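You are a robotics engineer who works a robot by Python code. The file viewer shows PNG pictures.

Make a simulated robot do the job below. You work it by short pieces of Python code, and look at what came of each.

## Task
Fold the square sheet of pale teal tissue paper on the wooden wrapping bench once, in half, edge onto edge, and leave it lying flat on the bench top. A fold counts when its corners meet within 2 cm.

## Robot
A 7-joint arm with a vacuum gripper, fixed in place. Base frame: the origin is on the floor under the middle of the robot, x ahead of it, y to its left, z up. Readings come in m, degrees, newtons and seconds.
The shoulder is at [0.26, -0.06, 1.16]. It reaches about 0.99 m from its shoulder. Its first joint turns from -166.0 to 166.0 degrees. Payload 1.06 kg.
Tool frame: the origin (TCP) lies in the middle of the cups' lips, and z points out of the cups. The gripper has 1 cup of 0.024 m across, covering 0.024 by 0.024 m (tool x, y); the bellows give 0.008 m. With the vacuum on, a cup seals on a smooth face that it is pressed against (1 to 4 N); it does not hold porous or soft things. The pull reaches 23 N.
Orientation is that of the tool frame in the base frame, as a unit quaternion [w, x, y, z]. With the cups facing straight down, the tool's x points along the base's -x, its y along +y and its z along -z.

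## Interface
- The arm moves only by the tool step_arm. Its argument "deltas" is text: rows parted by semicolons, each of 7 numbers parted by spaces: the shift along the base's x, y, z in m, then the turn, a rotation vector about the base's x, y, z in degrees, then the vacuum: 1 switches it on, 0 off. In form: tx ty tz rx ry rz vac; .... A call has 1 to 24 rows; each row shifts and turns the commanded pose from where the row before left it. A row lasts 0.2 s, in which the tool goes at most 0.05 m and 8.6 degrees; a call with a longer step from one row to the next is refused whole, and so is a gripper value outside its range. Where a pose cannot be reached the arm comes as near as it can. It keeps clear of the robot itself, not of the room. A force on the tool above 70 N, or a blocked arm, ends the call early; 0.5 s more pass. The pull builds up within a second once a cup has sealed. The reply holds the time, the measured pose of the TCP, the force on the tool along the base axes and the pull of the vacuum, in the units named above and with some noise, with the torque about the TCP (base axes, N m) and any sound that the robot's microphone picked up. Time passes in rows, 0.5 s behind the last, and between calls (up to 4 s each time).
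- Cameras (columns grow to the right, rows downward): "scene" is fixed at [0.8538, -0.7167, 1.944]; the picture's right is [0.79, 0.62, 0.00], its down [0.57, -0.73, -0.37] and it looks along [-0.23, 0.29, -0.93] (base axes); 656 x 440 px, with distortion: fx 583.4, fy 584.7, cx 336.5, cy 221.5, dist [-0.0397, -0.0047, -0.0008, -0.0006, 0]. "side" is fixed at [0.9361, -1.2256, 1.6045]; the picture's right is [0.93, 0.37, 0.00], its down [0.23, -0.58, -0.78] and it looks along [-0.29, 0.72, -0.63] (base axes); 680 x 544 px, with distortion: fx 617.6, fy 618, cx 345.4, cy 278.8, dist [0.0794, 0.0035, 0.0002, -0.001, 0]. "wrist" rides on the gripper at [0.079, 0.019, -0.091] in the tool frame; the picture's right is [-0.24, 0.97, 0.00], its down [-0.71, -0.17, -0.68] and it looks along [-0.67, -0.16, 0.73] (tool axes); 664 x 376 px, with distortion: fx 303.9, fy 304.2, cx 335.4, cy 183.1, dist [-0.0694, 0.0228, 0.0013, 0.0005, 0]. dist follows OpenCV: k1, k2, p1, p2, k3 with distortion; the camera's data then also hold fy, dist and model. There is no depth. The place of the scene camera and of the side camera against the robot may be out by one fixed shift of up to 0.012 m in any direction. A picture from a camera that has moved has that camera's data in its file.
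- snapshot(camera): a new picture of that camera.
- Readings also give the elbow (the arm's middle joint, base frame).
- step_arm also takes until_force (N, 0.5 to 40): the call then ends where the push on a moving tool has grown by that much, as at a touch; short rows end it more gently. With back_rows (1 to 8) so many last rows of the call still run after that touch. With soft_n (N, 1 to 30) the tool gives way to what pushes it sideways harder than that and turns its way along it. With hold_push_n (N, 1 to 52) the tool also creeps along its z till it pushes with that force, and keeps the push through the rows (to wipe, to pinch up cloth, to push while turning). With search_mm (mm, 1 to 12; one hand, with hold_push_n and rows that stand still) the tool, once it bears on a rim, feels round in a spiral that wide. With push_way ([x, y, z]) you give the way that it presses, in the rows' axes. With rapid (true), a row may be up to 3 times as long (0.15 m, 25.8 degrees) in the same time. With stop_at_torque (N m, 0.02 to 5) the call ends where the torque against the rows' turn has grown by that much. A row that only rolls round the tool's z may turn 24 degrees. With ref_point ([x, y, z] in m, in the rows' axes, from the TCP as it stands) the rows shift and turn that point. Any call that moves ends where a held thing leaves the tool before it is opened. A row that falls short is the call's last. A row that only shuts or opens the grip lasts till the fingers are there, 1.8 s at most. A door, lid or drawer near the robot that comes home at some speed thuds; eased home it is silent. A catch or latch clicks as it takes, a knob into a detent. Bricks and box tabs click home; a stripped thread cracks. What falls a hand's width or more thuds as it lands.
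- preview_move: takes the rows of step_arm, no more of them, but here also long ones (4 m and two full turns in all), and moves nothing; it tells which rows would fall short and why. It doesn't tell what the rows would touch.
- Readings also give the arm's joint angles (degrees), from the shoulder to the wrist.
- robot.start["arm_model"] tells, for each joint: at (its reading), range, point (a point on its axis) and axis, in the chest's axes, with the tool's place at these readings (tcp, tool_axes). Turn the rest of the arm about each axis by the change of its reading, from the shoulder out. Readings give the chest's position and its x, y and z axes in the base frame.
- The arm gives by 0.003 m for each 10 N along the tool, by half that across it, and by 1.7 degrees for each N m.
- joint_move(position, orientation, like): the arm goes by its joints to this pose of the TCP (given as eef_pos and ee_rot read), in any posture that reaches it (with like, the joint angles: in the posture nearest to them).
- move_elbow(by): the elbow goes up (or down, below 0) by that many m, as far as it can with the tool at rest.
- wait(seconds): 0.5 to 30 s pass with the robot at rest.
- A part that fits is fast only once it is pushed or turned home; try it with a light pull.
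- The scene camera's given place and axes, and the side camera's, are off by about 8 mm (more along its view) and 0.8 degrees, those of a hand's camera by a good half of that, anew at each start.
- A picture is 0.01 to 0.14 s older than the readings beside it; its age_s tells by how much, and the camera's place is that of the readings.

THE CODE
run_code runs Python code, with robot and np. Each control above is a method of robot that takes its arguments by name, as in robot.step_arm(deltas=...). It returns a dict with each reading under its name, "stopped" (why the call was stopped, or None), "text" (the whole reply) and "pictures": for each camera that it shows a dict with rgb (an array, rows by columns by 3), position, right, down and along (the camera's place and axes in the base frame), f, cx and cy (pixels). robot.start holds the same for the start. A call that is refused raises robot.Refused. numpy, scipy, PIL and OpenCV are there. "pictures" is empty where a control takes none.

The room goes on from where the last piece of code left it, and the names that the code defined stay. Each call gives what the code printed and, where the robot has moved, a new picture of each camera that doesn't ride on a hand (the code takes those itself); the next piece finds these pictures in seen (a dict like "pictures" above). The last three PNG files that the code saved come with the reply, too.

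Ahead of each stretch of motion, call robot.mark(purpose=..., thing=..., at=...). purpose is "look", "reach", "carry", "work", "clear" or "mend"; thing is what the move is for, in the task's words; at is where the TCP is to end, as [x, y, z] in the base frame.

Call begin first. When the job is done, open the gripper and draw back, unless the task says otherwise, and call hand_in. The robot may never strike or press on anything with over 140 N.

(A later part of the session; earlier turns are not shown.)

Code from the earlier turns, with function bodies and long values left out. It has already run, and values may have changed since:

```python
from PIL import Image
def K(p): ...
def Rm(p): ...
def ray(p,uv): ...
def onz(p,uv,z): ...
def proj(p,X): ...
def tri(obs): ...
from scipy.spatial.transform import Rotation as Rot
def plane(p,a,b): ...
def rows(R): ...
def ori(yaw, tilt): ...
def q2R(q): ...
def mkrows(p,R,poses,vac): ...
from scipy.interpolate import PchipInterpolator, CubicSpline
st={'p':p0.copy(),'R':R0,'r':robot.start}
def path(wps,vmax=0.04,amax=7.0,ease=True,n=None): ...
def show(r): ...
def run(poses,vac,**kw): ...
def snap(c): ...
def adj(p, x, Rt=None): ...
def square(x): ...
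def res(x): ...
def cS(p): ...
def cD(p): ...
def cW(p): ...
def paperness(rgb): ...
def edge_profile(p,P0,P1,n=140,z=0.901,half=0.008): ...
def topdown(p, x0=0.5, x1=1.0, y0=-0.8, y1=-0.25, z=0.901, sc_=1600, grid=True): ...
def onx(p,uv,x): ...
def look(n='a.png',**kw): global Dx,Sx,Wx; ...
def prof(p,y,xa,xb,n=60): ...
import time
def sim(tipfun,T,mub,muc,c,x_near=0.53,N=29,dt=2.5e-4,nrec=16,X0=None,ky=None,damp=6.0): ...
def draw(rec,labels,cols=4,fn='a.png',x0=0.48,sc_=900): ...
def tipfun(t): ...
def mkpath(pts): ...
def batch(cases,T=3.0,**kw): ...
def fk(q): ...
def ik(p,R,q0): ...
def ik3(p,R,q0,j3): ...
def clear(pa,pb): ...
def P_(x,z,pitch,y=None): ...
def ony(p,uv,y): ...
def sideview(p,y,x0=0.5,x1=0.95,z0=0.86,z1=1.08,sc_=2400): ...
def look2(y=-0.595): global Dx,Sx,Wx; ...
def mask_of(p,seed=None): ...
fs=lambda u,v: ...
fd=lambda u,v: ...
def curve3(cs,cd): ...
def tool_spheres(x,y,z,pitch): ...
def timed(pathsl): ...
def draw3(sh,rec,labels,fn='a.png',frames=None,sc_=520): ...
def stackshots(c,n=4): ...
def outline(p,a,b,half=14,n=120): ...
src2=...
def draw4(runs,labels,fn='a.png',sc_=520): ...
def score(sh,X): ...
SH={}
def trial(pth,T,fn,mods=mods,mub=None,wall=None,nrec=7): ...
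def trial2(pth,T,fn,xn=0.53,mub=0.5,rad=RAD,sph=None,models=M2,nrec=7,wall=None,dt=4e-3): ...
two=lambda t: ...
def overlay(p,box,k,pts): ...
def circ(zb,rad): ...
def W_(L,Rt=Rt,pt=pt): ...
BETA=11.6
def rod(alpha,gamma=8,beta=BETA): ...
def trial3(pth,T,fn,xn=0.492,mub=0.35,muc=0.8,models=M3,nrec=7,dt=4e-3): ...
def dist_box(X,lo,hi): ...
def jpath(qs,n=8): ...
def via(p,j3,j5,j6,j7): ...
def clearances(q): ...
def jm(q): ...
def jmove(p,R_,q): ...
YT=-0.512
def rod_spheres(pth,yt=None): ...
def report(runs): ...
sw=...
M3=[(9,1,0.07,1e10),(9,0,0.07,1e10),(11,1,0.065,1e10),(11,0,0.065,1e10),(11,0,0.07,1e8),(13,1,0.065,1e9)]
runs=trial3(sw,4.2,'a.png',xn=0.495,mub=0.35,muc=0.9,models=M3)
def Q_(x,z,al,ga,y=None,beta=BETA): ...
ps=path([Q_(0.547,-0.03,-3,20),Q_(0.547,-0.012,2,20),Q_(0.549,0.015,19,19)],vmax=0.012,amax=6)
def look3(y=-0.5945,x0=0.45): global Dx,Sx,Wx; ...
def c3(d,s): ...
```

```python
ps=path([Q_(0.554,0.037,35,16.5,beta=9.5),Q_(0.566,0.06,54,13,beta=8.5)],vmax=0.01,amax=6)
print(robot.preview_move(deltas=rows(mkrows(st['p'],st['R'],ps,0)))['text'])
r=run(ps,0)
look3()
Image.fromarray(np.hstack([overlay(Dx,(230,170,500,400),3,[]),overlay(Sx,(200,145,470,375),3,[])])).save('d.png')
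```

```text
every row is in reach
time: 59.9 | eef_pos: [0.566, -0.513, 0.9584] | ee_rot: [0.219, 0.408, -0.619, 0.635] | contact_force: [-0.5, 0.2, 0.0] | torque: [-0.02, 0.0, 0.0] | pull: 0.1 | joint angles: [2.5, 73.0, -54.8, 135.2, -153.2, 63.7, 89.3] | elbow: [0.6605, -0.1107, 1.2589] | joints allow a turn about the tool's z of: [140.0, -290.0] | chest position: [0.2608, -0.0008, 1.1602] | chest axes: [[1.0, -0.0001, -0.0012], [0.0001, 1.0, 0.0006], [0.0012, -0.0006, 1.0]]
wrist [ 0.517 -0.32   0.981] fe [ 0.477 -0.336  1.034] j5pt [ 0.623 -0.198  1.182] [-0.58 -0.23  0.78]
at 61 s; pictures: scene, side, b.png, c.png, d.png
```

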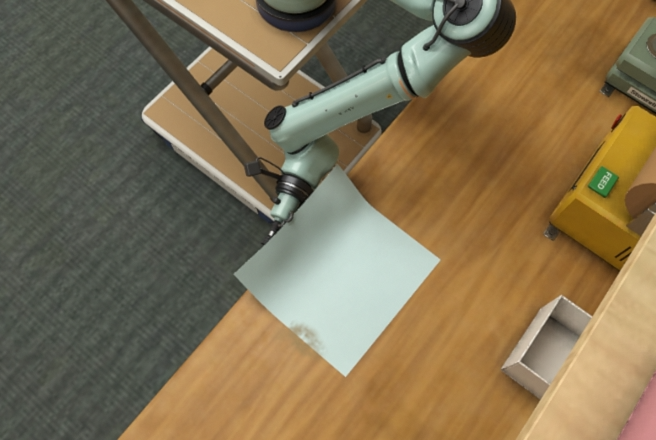

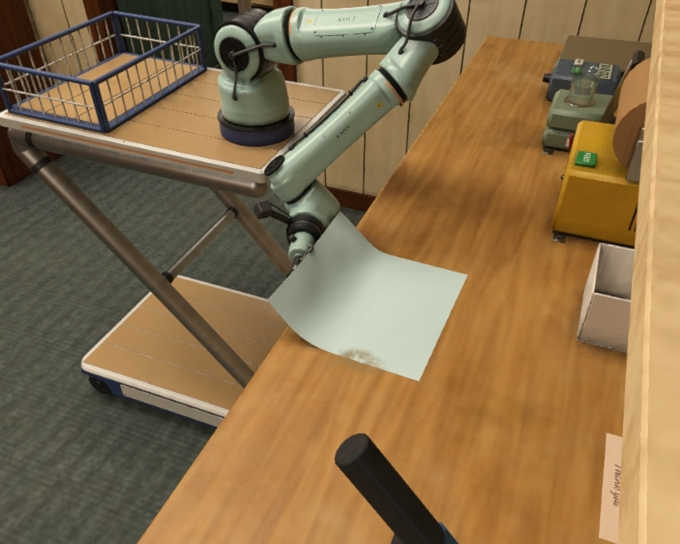

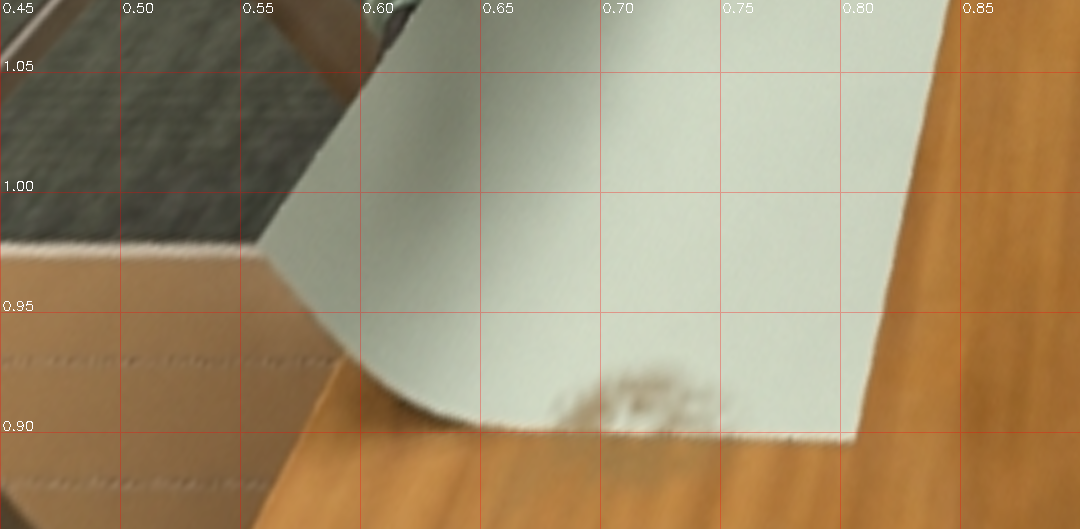

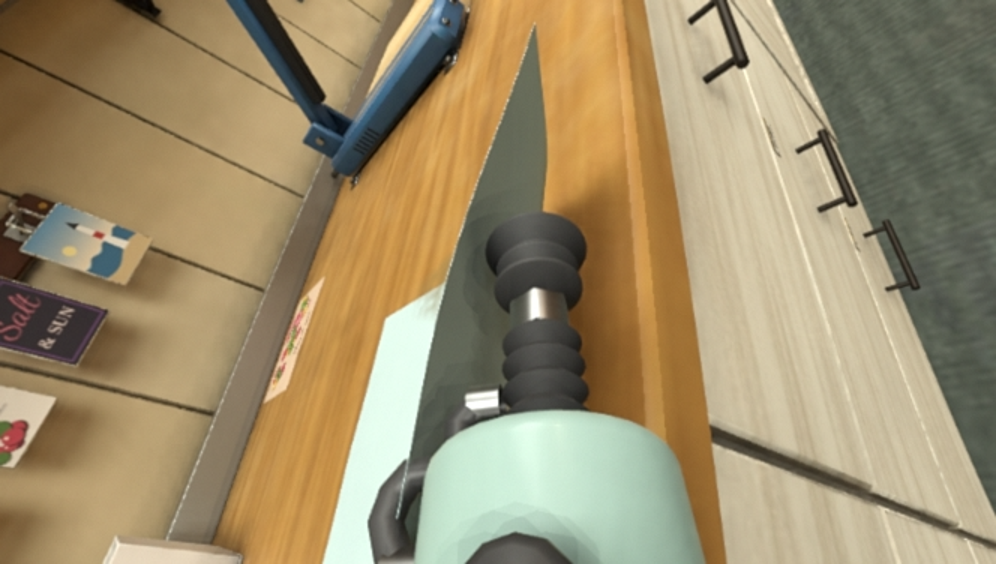

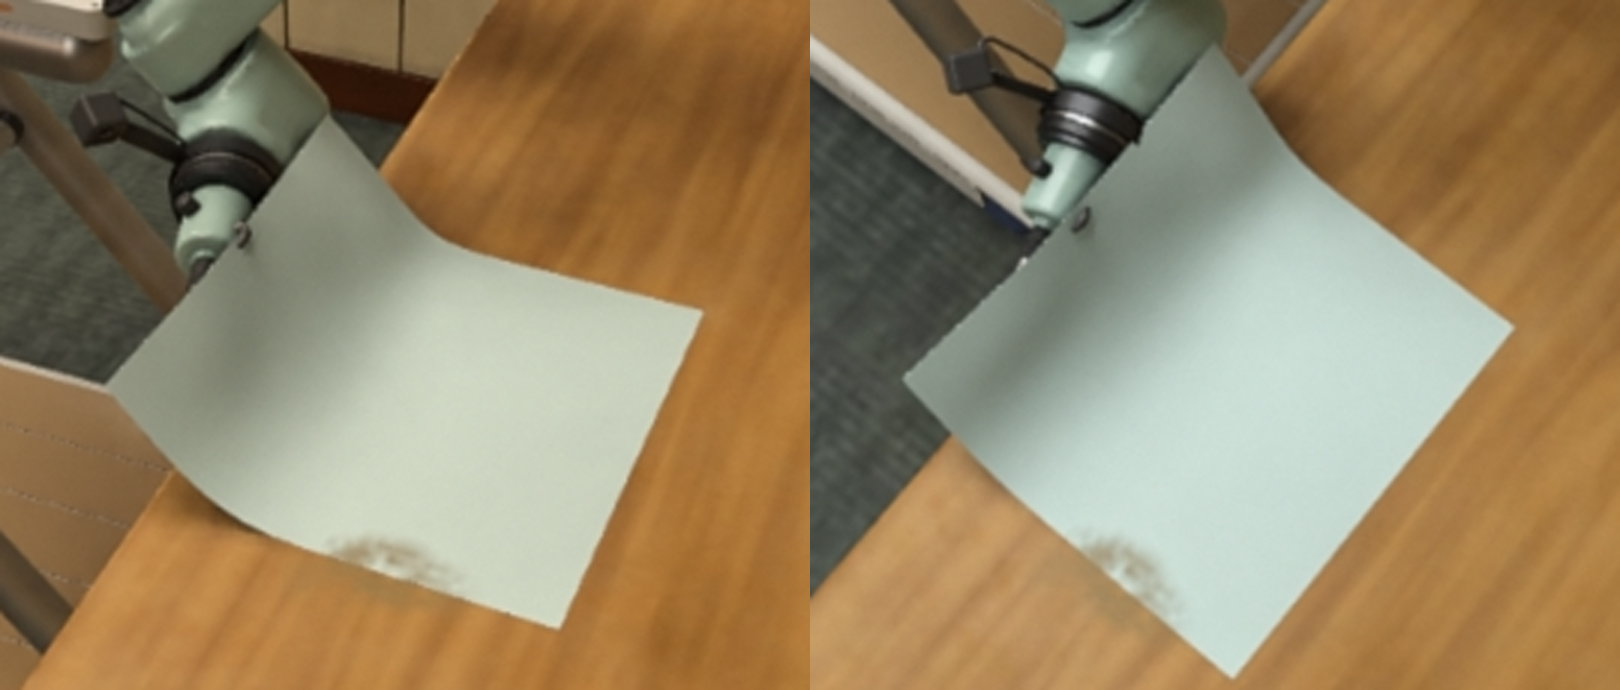

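```python
Dprev,Sprev=Dx,Sx
look3()
Image.fromarray(np.hstack([overlay(Dx,(230,170,500,400),3,[]),overlay(Sx,(200,145,470,375),3,[])])).save('d.png')
def far_edge(p):
    pr=edge_profile(p,[0.82,-0.36,0.9005],[0.82,-0.56,0.9005],n=20,half=0.03);return np.round(0.82+0*pr[:,0]+pr[:,1],3)
for p in (Dprev,cD(seen['side']),Dx): print(far_edge(p)[[0,10,19]])
```

```text
wrist [ 0.517 -0.32   0.981] fe [ 0.477 -0.336  1.034] j5pt [ 0.623 -0.198  1.182] [-0.58 -0.23  0.78]
[0.814 0.811 0.81 ]
[0.82  0.816 0.815]
[0.835 0.831 0.828]
at 62 s; pictures: b.png, c.png, d.png
```

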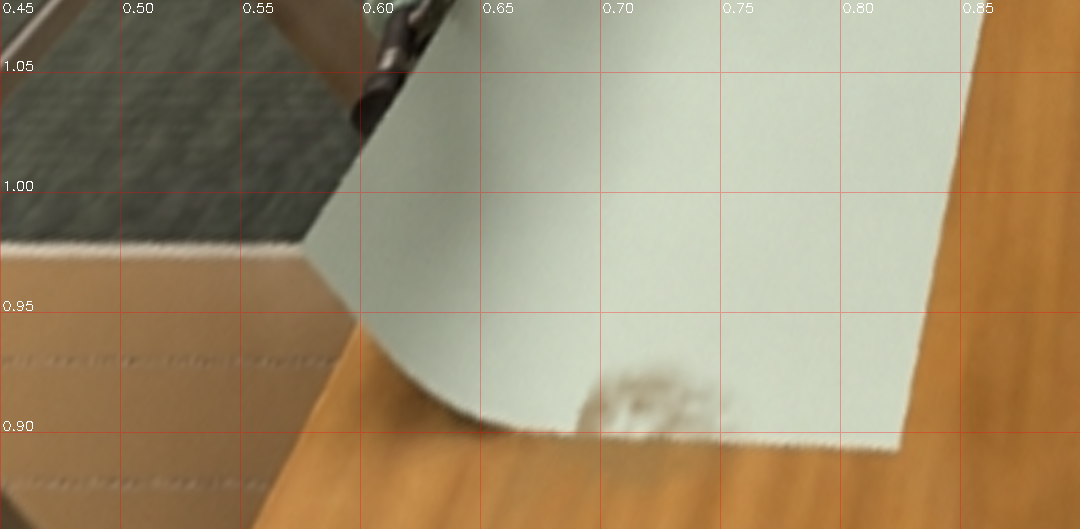

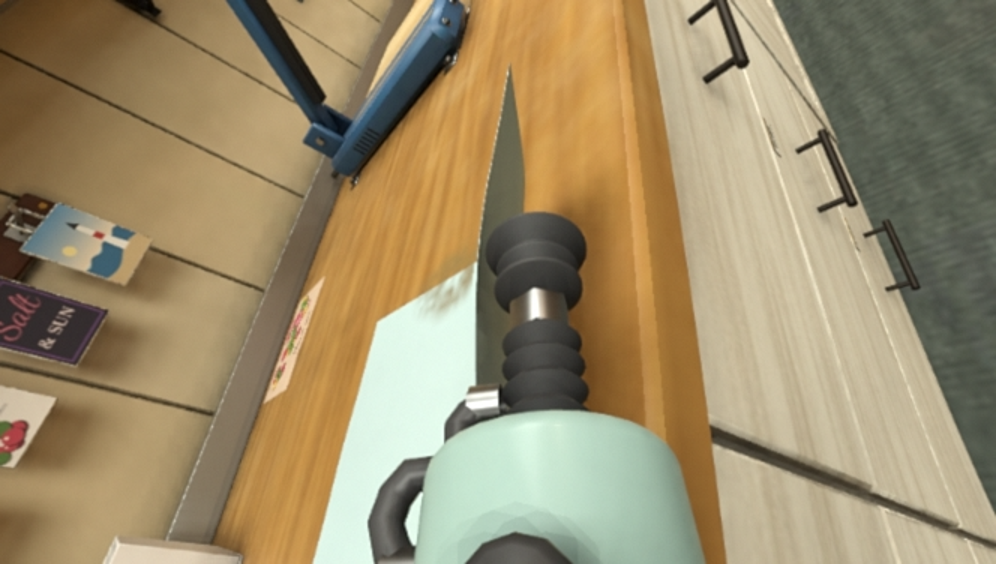

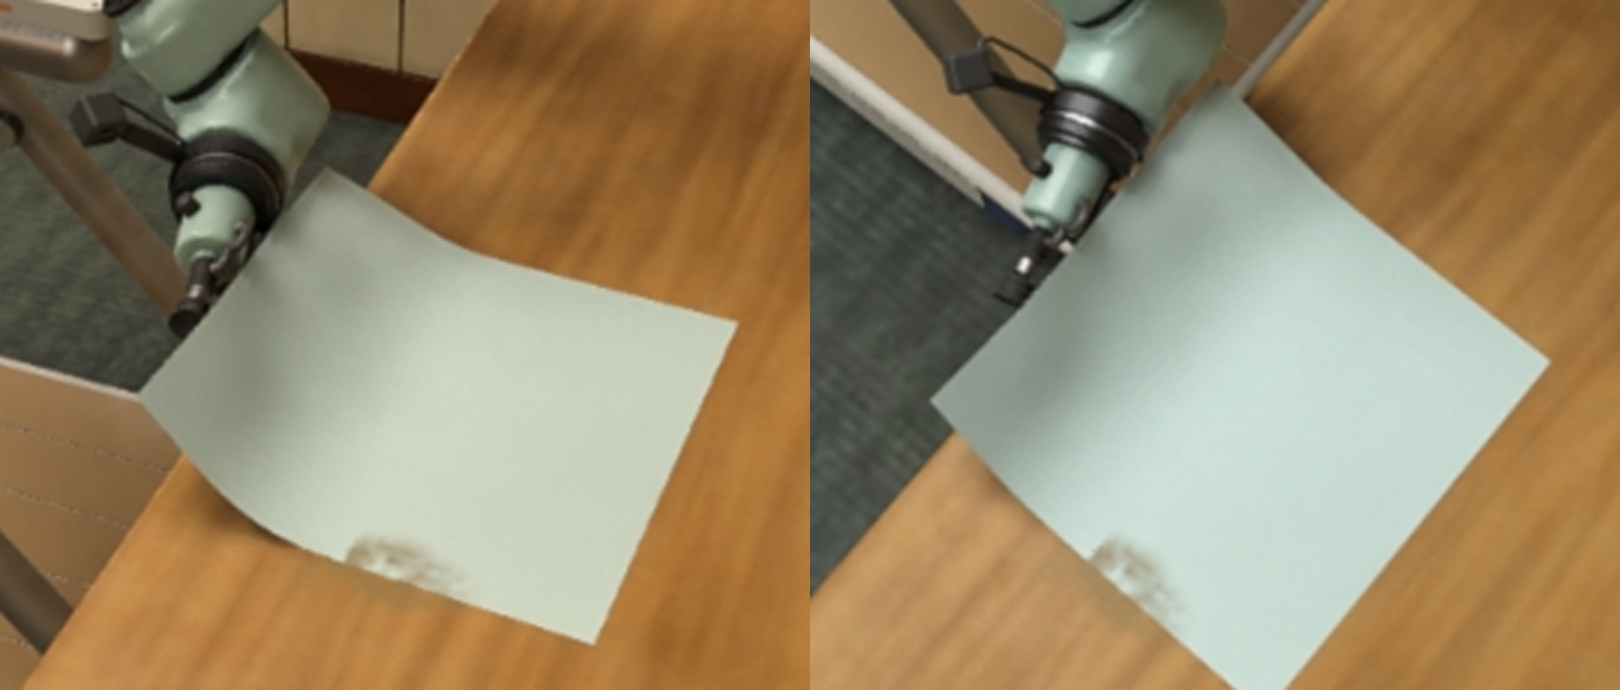

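```python
log=[]
for i in range(4):
    s_=robot.snapshot(camera='side');p=cD(s_['pictures']['side']);log.append(p);print(s_.get('time'),far_edge(p)[[0,10,19]])
r_=robot.wait(seconds=1.5);print(r_['time'])
look3()
Image.fromarray(np.hstack([overlay(p,(250,190,510,410),2,[]) for p in log[:3]])).save('b.png')
Image.fromarray(np.hstack([topdown(Sx,x0=0.45,x1=0.95,y0=-0.7,y1=-0.2),topdown(Dx,x0=0.45,x1=0.95,y0=-0.7,y1=-0.2)])).save('a.png')
```

```text
None [0.835 0.831 0.828]
None [0.835 0.831 0.828]
None [0.835 0.831 0.828]
None [0.835 0.831 0.828]
63.2
wrist [ 0.517 -0.32   0.981] fe [ 0.477 -0.336  1.034] j5pt [ 0.623 -0.198  1.182] [-0.58 -0.23  0.78]
at 63 s; pictures: scene, side, c.png, b.png, a.png
```

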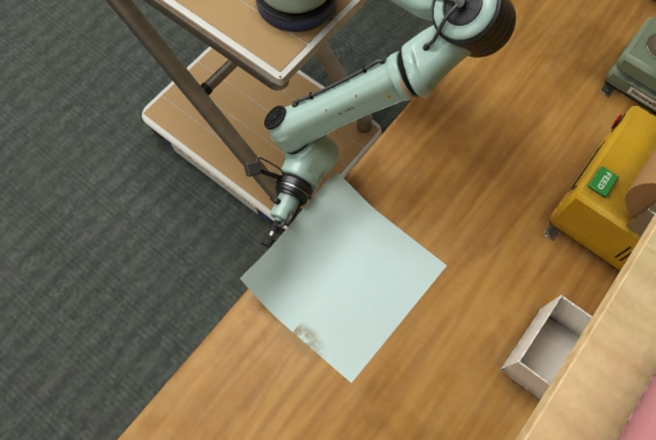

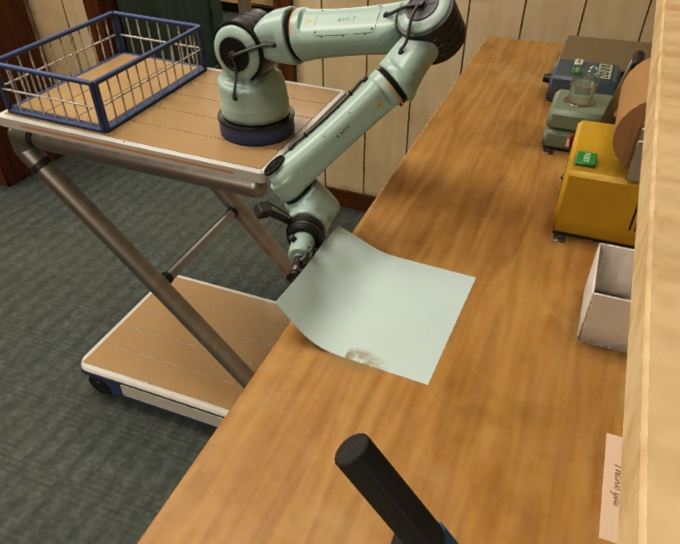

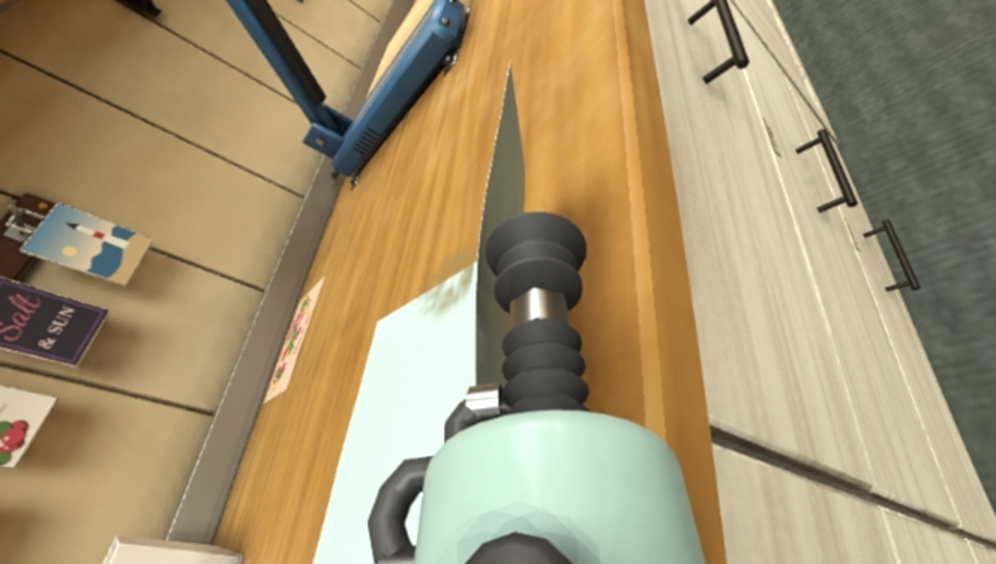

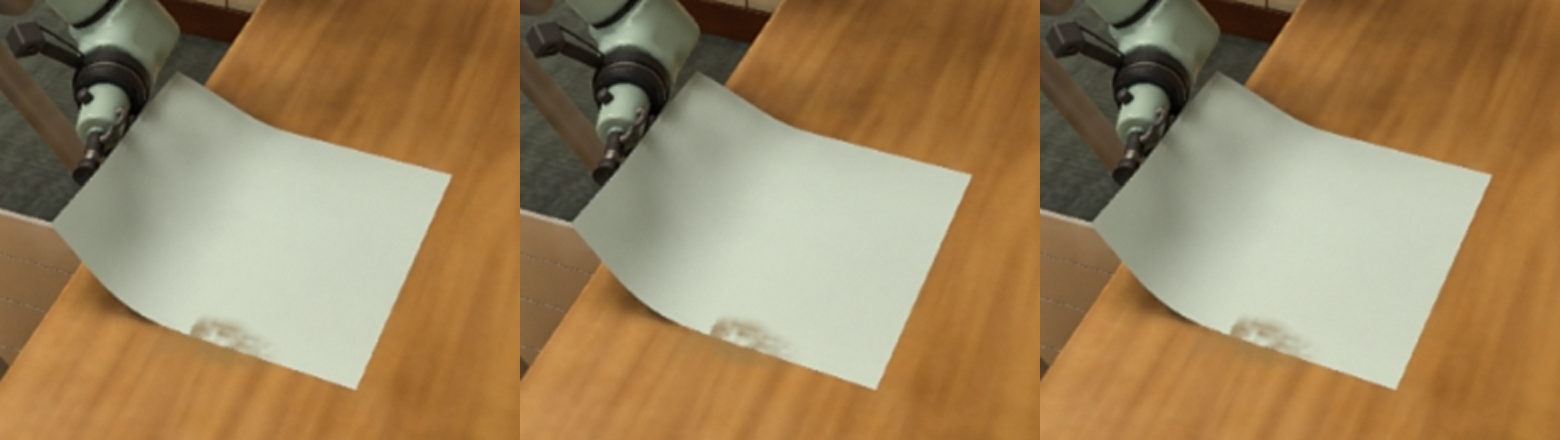

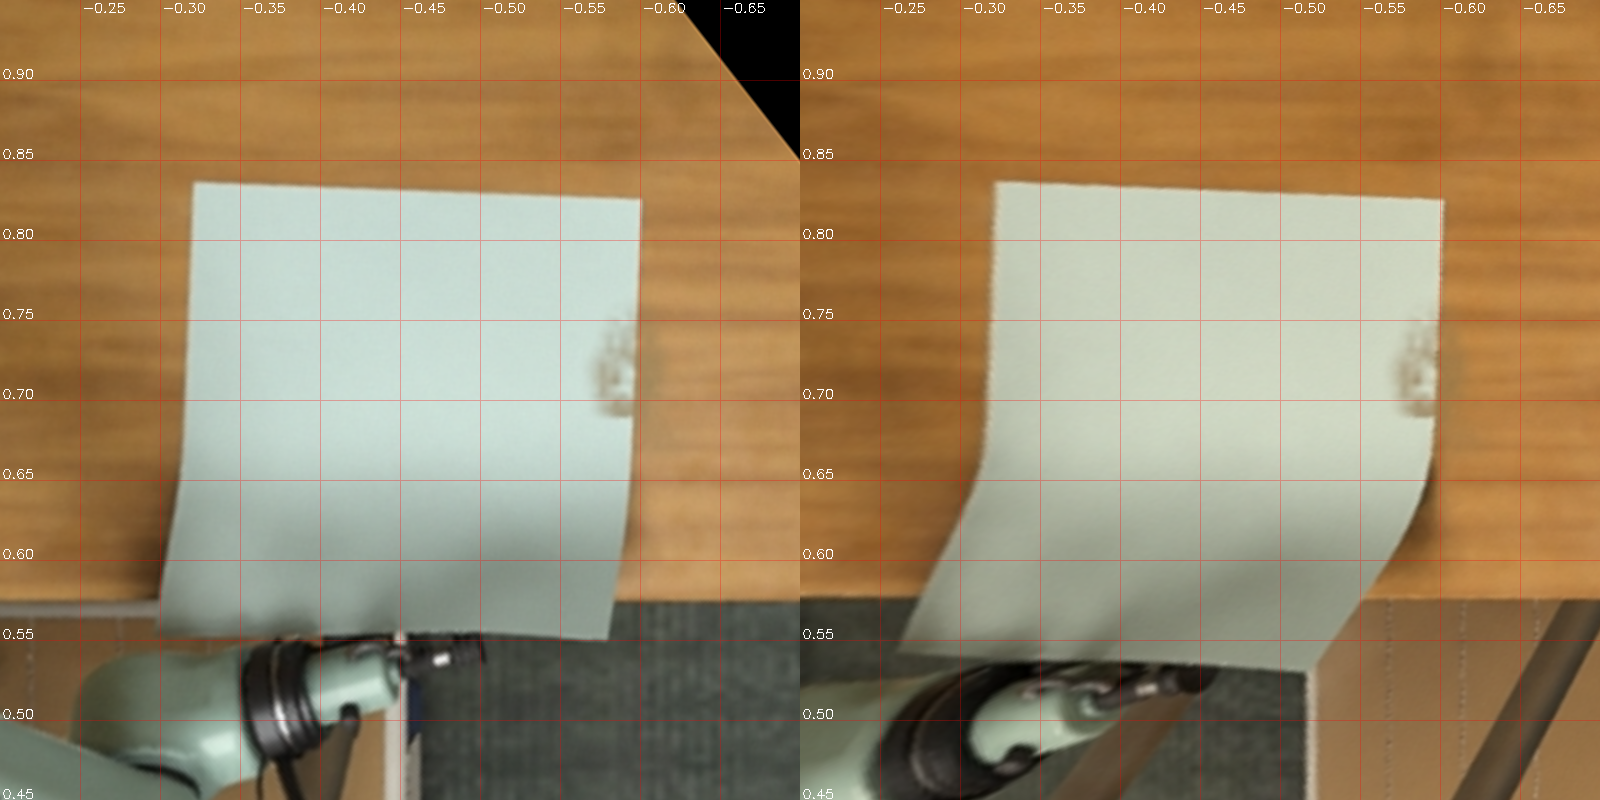

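```python
r=st['r'];Rt=q2R(r['ee_rot']).as_matrix();pt=np.array(r['eef_pos'])
Dm=cD(stackshots('side'));Sm=cS(stackshots('scene'));Wm=cW(stackshots('wrist'))
Image.fromarray(np.hstack([overlay(Dm,(265,195,395,345),7,[]),overlay(Sm,(230,150,360,300),7,[])])).save('a.png')
def c3(d,s): 
    X,e=tri([(Dm,d),(Sm,s)]);return X.round(4),np.round(e,1).tolist()
print('A',c3((339.3,225.8),(337,171.5)),'D',c3((276.3,301),(240,278)))
print('D wrist',tri([(Dm,(276.3,301)),(Wm,(510.5/1.5,62/1.5))]))
for d,s in (((339.3,225.8),(337,171.5)),((276.3,301),(240,278))): print(((tri([(Dm,d),(Sm,s)])[0]-pt)@Rt).round(3))
print(W_([[-0.042,-0.013,-0.055],[-0.042,-0.013,-0.09],[-0.042,0.013,-0.055],[0,-0.012,0],[0,-0.018,-0.098]],Rt,pt).round(3))
```

```text
A (array([ 0.5664, -0.3103,  0.9368]), [[0.3, 0.1], [-0.3, -0.1]]) D (array([ 0.5724, -0.5878,  0.9721]), [[-0.3, -0.1], [0.2, 0.1]])
D wrist (array([ 0.57123295, -0.58771798,  0.97139284]), [array([-0.9,  0.1]), array([-1.6,  2.4])])
[-0.063 -0.015 -0.193]
[ 0.024 -0.003  0.072]
[[ 0.587 -0.449  0.939]
 [ 0.578 -0.415  0.942]
 [ 0.566 -0.452  0.923]
 [ 0.575 -0.511  0.966]
 [ 0.556 -0.416  0.979]]
at 63 s; pictures: a.png
```

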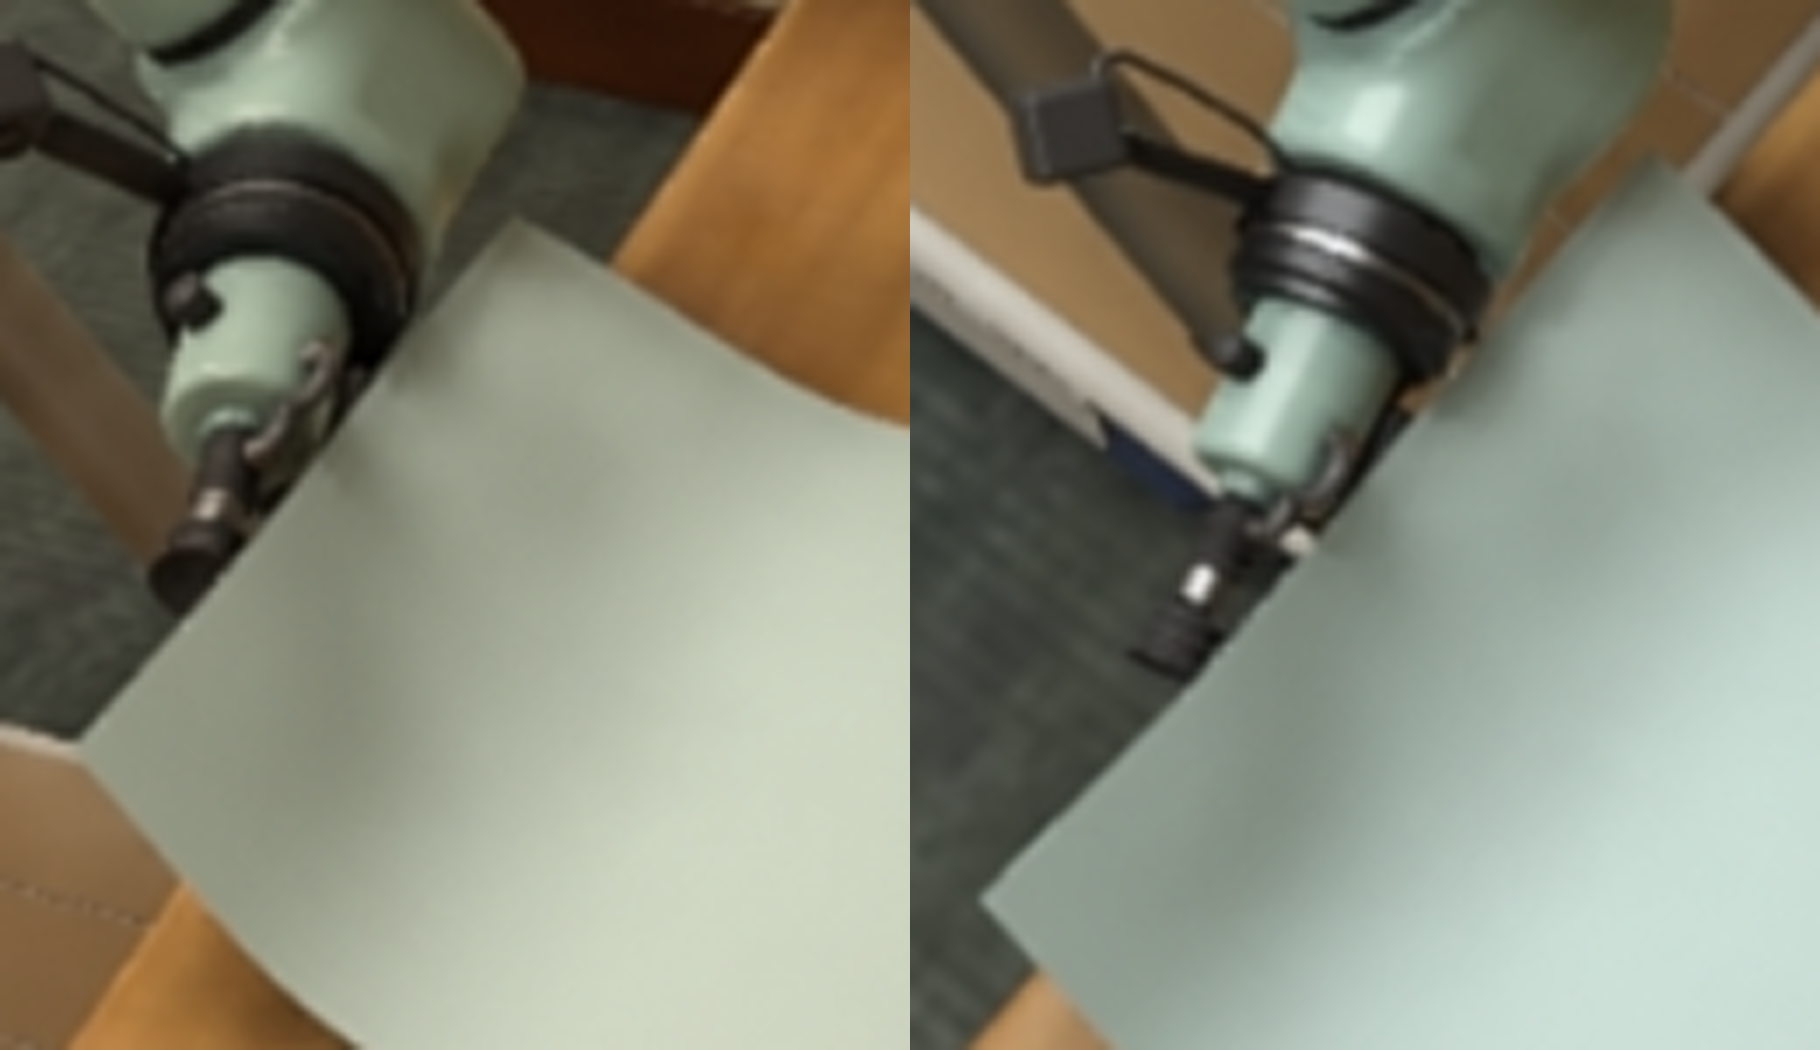

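```python
exec(src2.replace("cf=muc*fc[m]","cf=np.broadcast_to(muc,len(rad))[m]*fc[m]"))
SH={(n,d):Imp(n,d).prep() for n in (9,11,13,15) for d in (0,1,2)}
def full_spheres(keys,T,ax6=(-0.6,-0.2,0.77)):
    # keys: (t,x,y,z,alpha,gamma,beta)
    p=np.array(keys,float);A=PchipInterpolator(p[:,0]/T,p[:,1:])(np.linspace(0,1,601));o=[]
    for x,y,z,al,ga,be in A:
        a=rod(al,ga,be).as_matrix()[:,2];tip=np.array([x,y,z]);e=np.array(ax6);e=e-a*(e@a);e/=np.linalg.norm(e);wc_=tip-0.198*a
        o.append([tip-0.004*a,tip-0.065*a,tip-0.10*a,wc_-0.01*e,wc_+0.02*e,tip-0.155*a])
    o=np.array(o)
    def f(t):
        i=min(int(t*600),599);a=t*600-i;return (o[i]*(1-a)+o[i+1]*a)[None]
    return f
RF=np.array([0.012,0.018,0.02,0.04,0.04,0.034])
keys=[(0,0.547,YT,-0.057,-5,20,11.6),(0.6,0.547,YT,-0.057,-5,20,11.6),(1.2,0.547,YT,-0.03,-3,20,11.6),(1.6,0.547,YT,-0.012,2,20,11.6),(2.2,0.549,YT,0.0166,19,19,11.6),(2.5,0.549,YT,0.0166,19,19,11.6),(3.25,0.554,YT,0.037,35,16.5,9.5),(4.1,0.566,YT,0.0585,54,13,8.5),(6,0.566,YT,0.0585,54,13,8.5)]
sp_=full_spheres(keys,6.0);t0=time.time();runs=[];labs=[]
for mb in (0.12,0.2,0.35):
  for mh in (0.25,0.6):
    sh=SH[11,1];N=11
    rec,X,V=sh.go(sh.flat(0.495,-0.5945,1)[:,0],sp_,6.0,0.07,mb,[1.0]+[mh]*5,1e8,RF,damp=12,dt=5e-3,nrec=12)
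    print(mb,mh,[round(f[0][-N:,0,0].mean(),3) for f in rec[4:]],'A,D',(rec[9][0][[N-1,0],0]+[0,0,.9]).round(3).tolist(),(X[[N-1,0]]+[0,0,.9]).round(3).tolist())
    runs.append((sh,rec[4:12]));labs.append(str((mb,mh)))
print(time.time()-t0);draw4(runs,labs)
```

```text
0.12 0.25 [np.float64(0.775), np.float64(0.774), np.float64(0.773), np.float64(0.772), np.float64(0.785), np.float64(0.815), np.float64(0.827), np.float64(0.827), np.float64(0.827)] A,D [[0.568, -0.303, 0.936], [0.56, -0.576, 0.994]] [[0.568, -0.306, 0.912], [0.568, -0.572, 0.995]]
0.12 0.6 [np.float64(0.776), np.float64(0.774), np.float64(0.773), np.float64(0.772), np.float64(0.776), np.float64(0.786), np.float64(0.804), np.float64(0.817), np.float64(0.827)] A,D [[0.557, -0.308, 0.99], [0.539, -0.587, 1.004]] [[0.563, -0.309, 0.913], [0.571, -0.576, 0.994]]
0.2 0.25 [np.float64(0.774), np.float64(0.773), np.float64(0.773), np.float64(0.773), np.float64(0.776), np.float64(0.791), np.float64(0.806), np.float64(0.812), np.float64(0.822)] A,D [[0.561, -0.305, 0.979], [0.545, -0.583, 1.004]] [[0.565, -0.302, 0.923], [0.568, -0.573, 0.991]]
0.2 0.6 [np.float64(0.775), np.float64(0.773), np.float64(0.773), np.float64(0.772), np.float64(0.773), np.float64(0.774), np.float64(0.774), np.float64(0.775), np.float64(0.775)] A,D [[0.546, -0.311, 1.007], [0.53, -0.59, 1.004]] [[0.547, -0.311, 1.006], [0.531, -0.59, 1.005]]
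0.35 0.25 [np.float64(0.774), np.float64(0.773), np.float64(0.773), np.float64(0.773), np.float64(0.773), np.float64(0.773), np.float64(0.773), np.float64(0.774), np.float64(0.774)] A,D [[0.549, -0.311, 1.005], [0.538, -0.591, 1.01]] [[0.55, -0.311, 1.004], [0.54, -0.59, 1.011]]
0.35 0.6 [np.float64(0.774), np.float64(0.773), np.float64(0.773), np.float64(0.772), np.float64(0.773), np.float64(0.773), np.float64(0.773), np.float64(0.773), np.float64(0.773)] A,D [[0.546, -0.312, 1.008], [0.53, -0.591, 1.005]] [[0.546, -0.312, 1.008], [0.531, -0.591, 1.005]]
42.70259642601013
at 63 s; pictures: a.png
```

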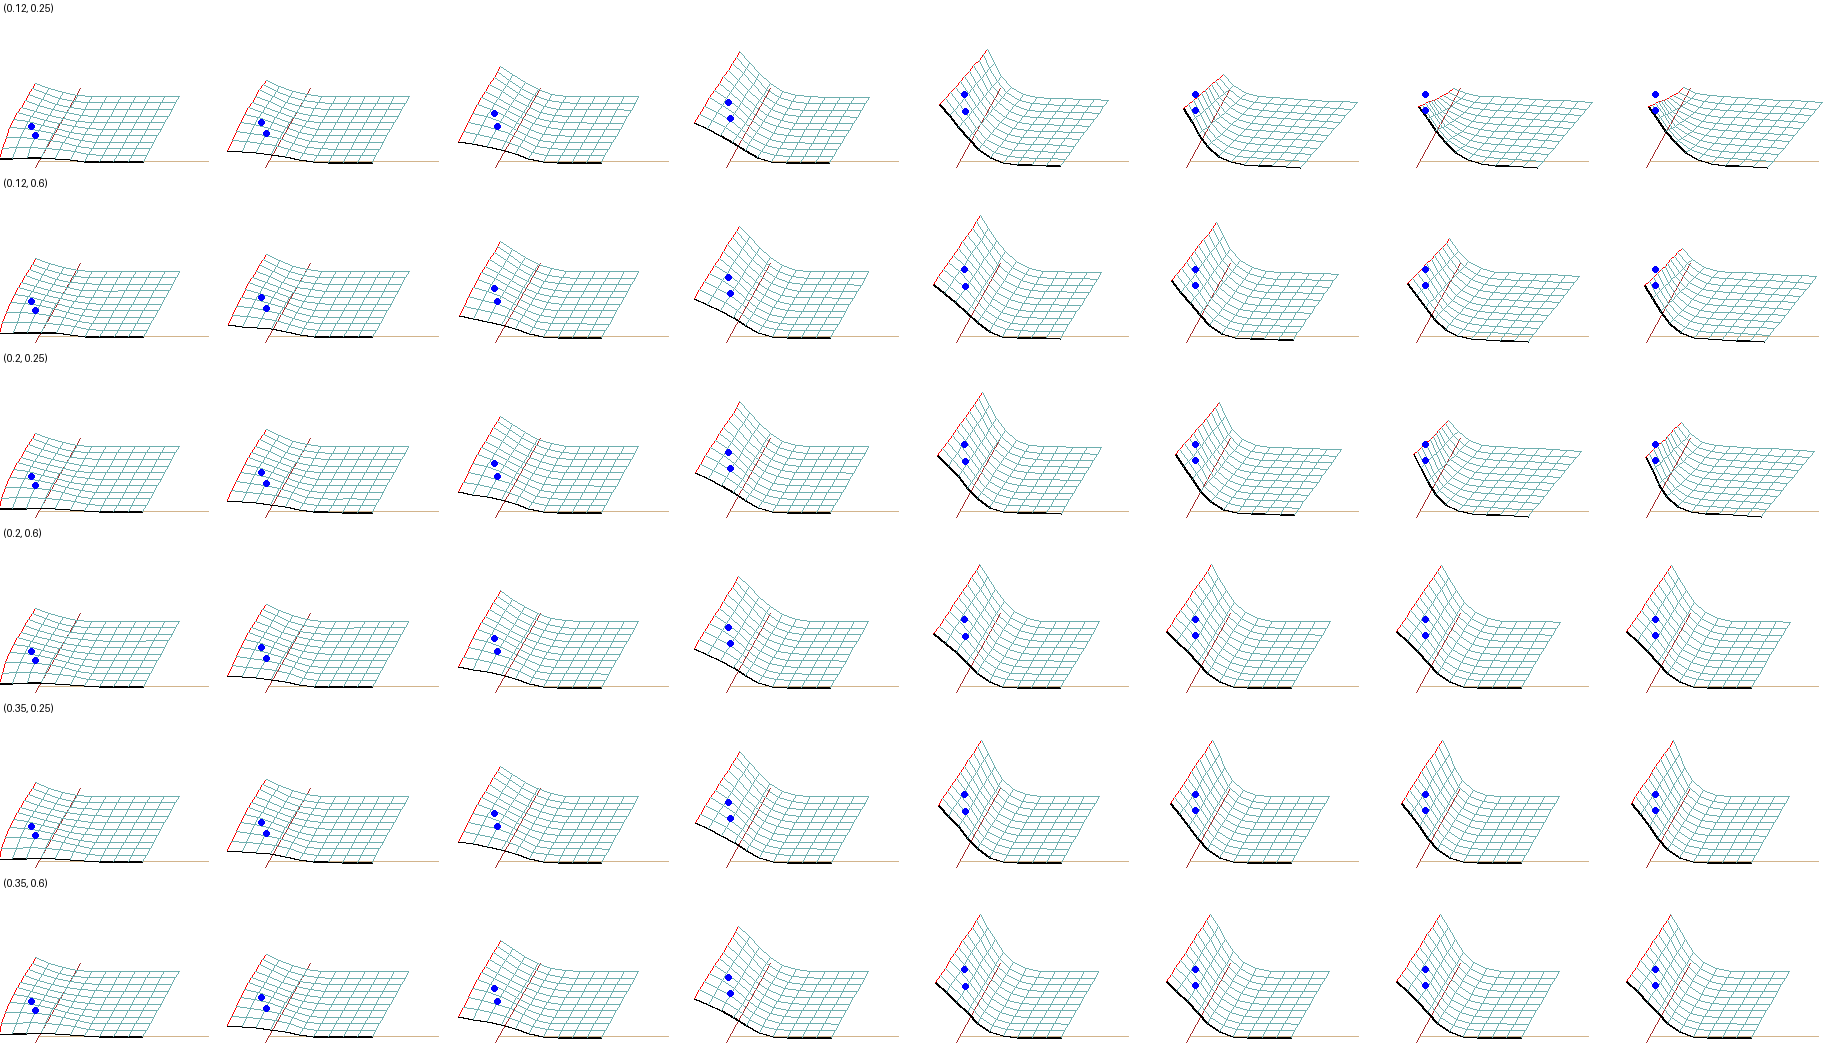

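```python
robot.mark(purpose='carry',thing='tissue paper, with its flap raised, until its far edge butts against the box',at=[0.752,-0.445,0.958])
Rk=st['R'];pk=st['p'].copy()
r=run(path([(pk+[0.07,0.03,-0.002],Rk)],vmax=0.011),0)
def look4(y=-0.5945,x0=0.5,bd=(260,160,620,400),bs=(220,140,580,420),k=2.6):
    global Sx,Dx,Wx
    Sx=cS(snap('scene'));Dx=cD(snap('side'));Wx=cW(snap('wrist'))
    a=overlay(Dx,bd,k,[]);b=overlay(Sx,bs,k,[]);h=max(len(a),len(b));pad=lambda m:np.pad(m,((0,h-len(m)),(0,0),(0,0)))
    Image.fromarray(np.hstack([pad(a),pad(b)])).save('a.png')
    Image.fromarray(np.hstack([topdown(Sx,x0=x0,x1=1.08,y0=-0.68,y1=-0.15,sc_=1400),topdown(Dx,x0=x0,x1=1.08,y0=-0.68,y1=-0.15,sc_=1400)])).save('b.png')
    Image.fromarray(Wx['rgb']).resize((996,564),Image.BICUBIC).save('c.png')
    q=np.array(st['r']['joint angles']);a,b,pts,axs=fk(q);fe=pts[5]+0.068*axs[5]
    print('wrist',pts[5].round(3),'fe',fe.round(3),'j5pt',pts[4].round(3),axs[5].round(2))
look4()
```

```text
time: 65.2 | eef_pos: [0.6358, -0.4817, 0.9574] | ee_rot: [0.219, 0.407, -0.619, 0.635] | contact_force: [-0.1, 0.6, 0.0] | torque: [0.0, 0.0, 0.01] | pull: 0.1 | joint angles: [-4.8, 71.7, -52.1, 131.2, -143.5, 55.6, 81.6] | elbow: [0.6605, -0.0568, 1.2681] | joints allow a turn about the tool's z of: [150.0, -290.0] | chest position: [0.2609, -0.0006, 1.1602] | chest axes: [[1.0, 0.0, -0.0012], [0.0, 1.0, 0.0005], [0.0012, -0.0005, 1.0]]
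wrist [ 0.586 -0.29   0.978] fe [ 0.54  -0.307  1.025] j5pt [ 0.647 -0.149  1.186] [-0.68 -0.24  0.69]
at 65 s; pictures: scene, side, a.png, b.png, c.png
```

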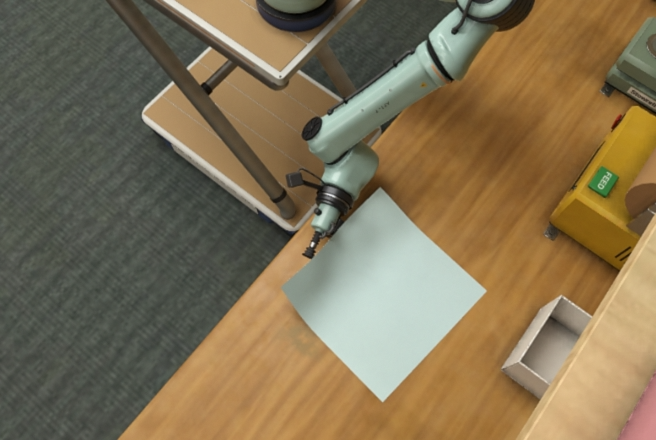

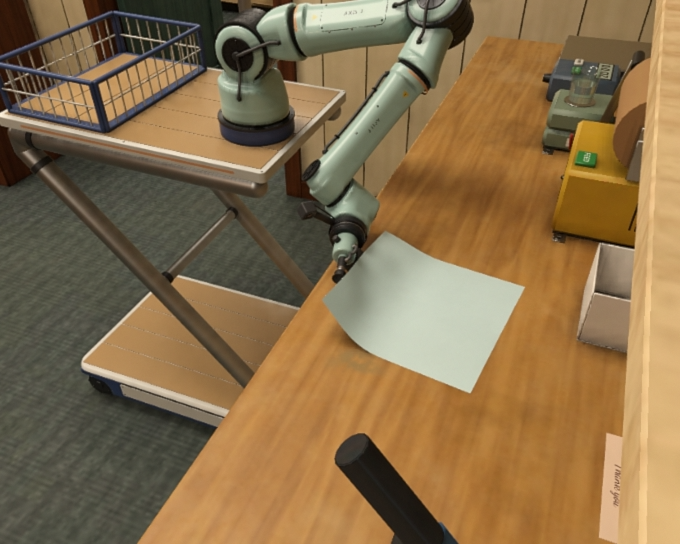

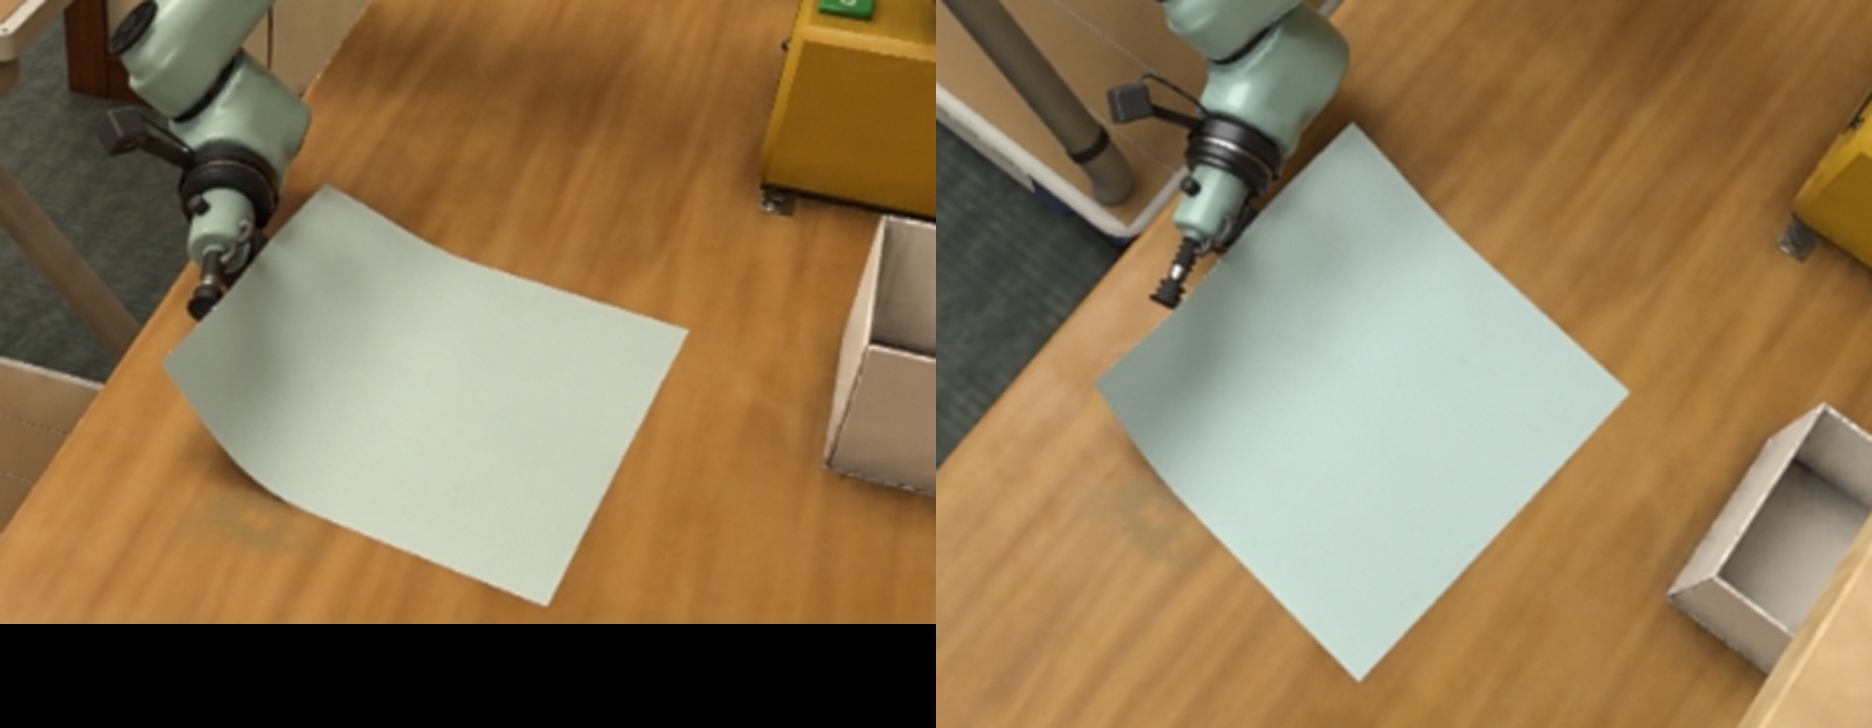

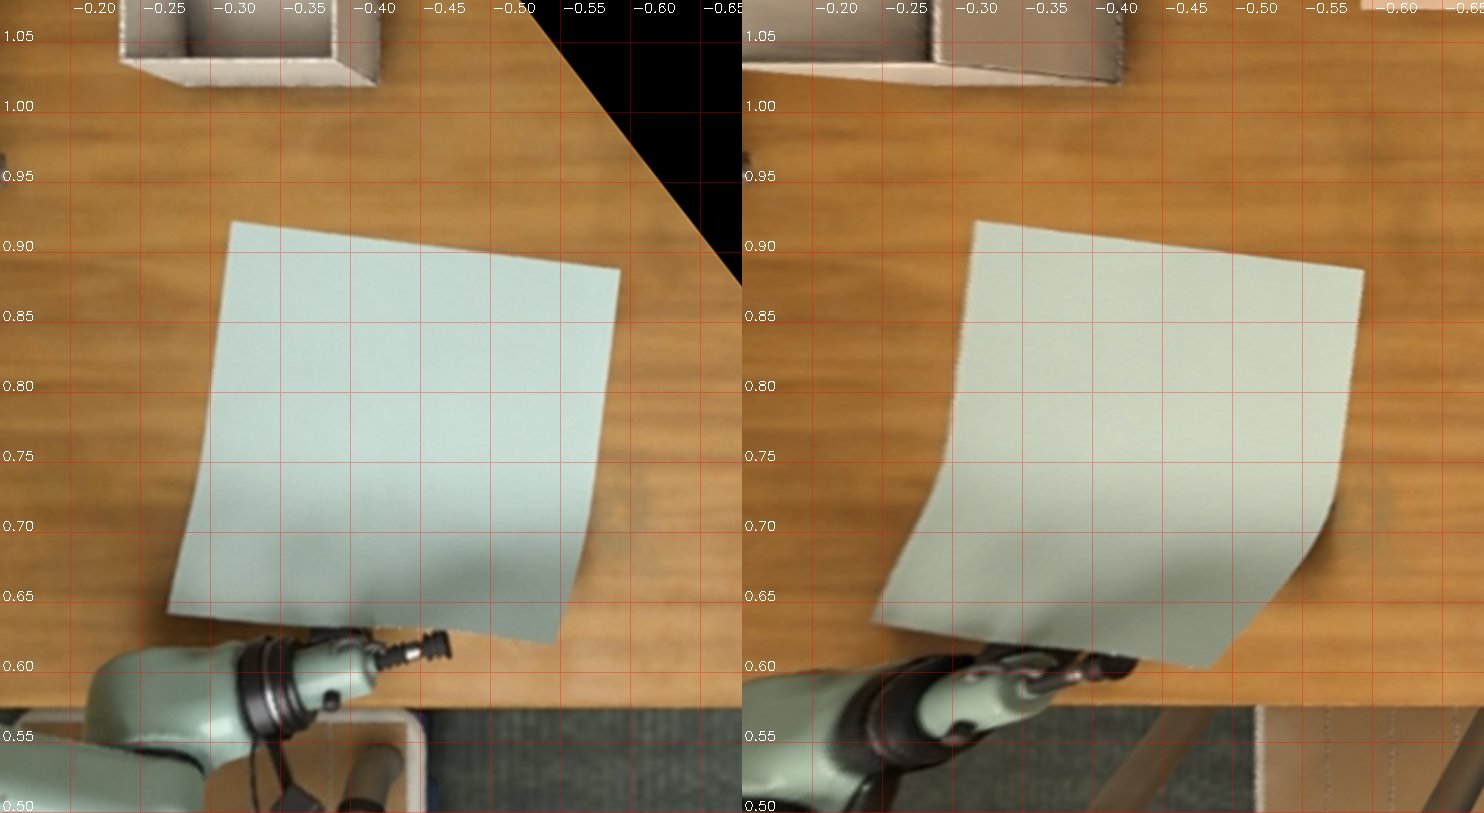

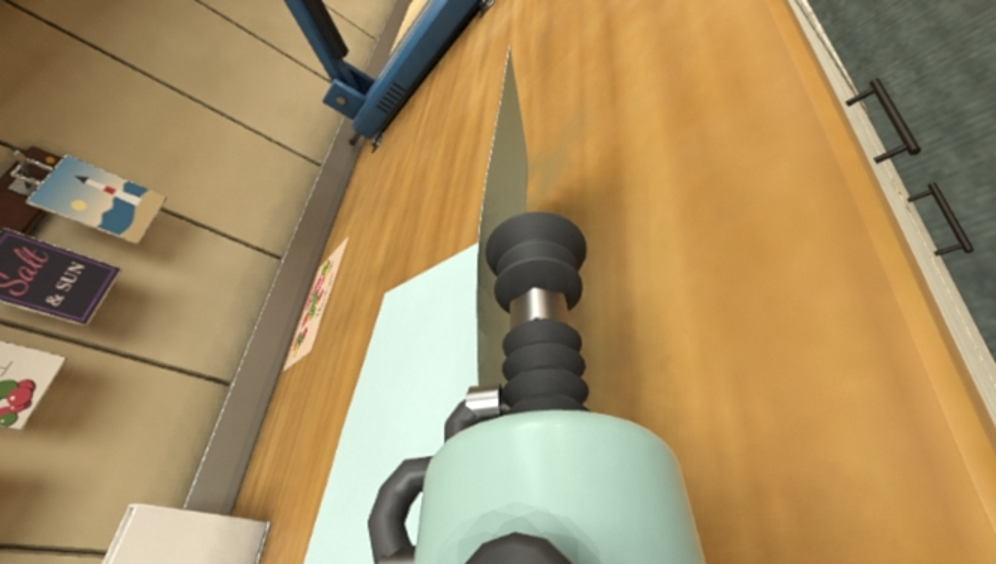

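```python
pk=st['p'].copy();Rk=st['R'];cf_=np.array([0.80,-0.44,0])
def rigid(dx,dy,dyaw,dz=0):
    Z=Rot.from_euler('z',dyaw,degrees=True);return (cf_+Z.apply(pk-cf_)+[dx,dy,dz],Z*Rk)
ps=path([rigid(0.05,0.006,7),rigid(0.105,0.02,9)],vmax=0.011)
print(robot.preview_move(deltas=rows(mkrows(st['p'],st['R'],ps,0)))['text'])
r=run(ps,0)
look4(x0=0.6)
```

```text
every row is in reach
time: 68.3 | eef_pos: [0.75, -0.4878, 0.9575] | ee_rot: [0.167, 0.455, -0.585, 0.65] | contact_force: [0.0, 0.1, -0.3] | torque: [0.02, -0.03, 0.0] | pull: 0.1 | joint angles: [-5.0, 72.3, -51.9, 117.5, -145.6, 50.3, 76.2] | elbow: [0.663, -0.0568, 1.2591] | joints allow a turn about the tool's z of: [160.0, -290.0] | chest position: [0.2609, -0.0006, 1.1601] | chest axes: [[1.0, 0.0, -0.0012], [0.0, 1.0, 0.0005], [0.0012, -0.0005, 1.0]]
wrist [ 0.671 -0.306  0.978] fe [ 0.624 -0.33   1.02 ] j5pt [ 0.676 -0.151  1.185] [-0.69 -0.37  0.62]
at 68 s; pictures: scene, side, a.png, b.png, c.png
```

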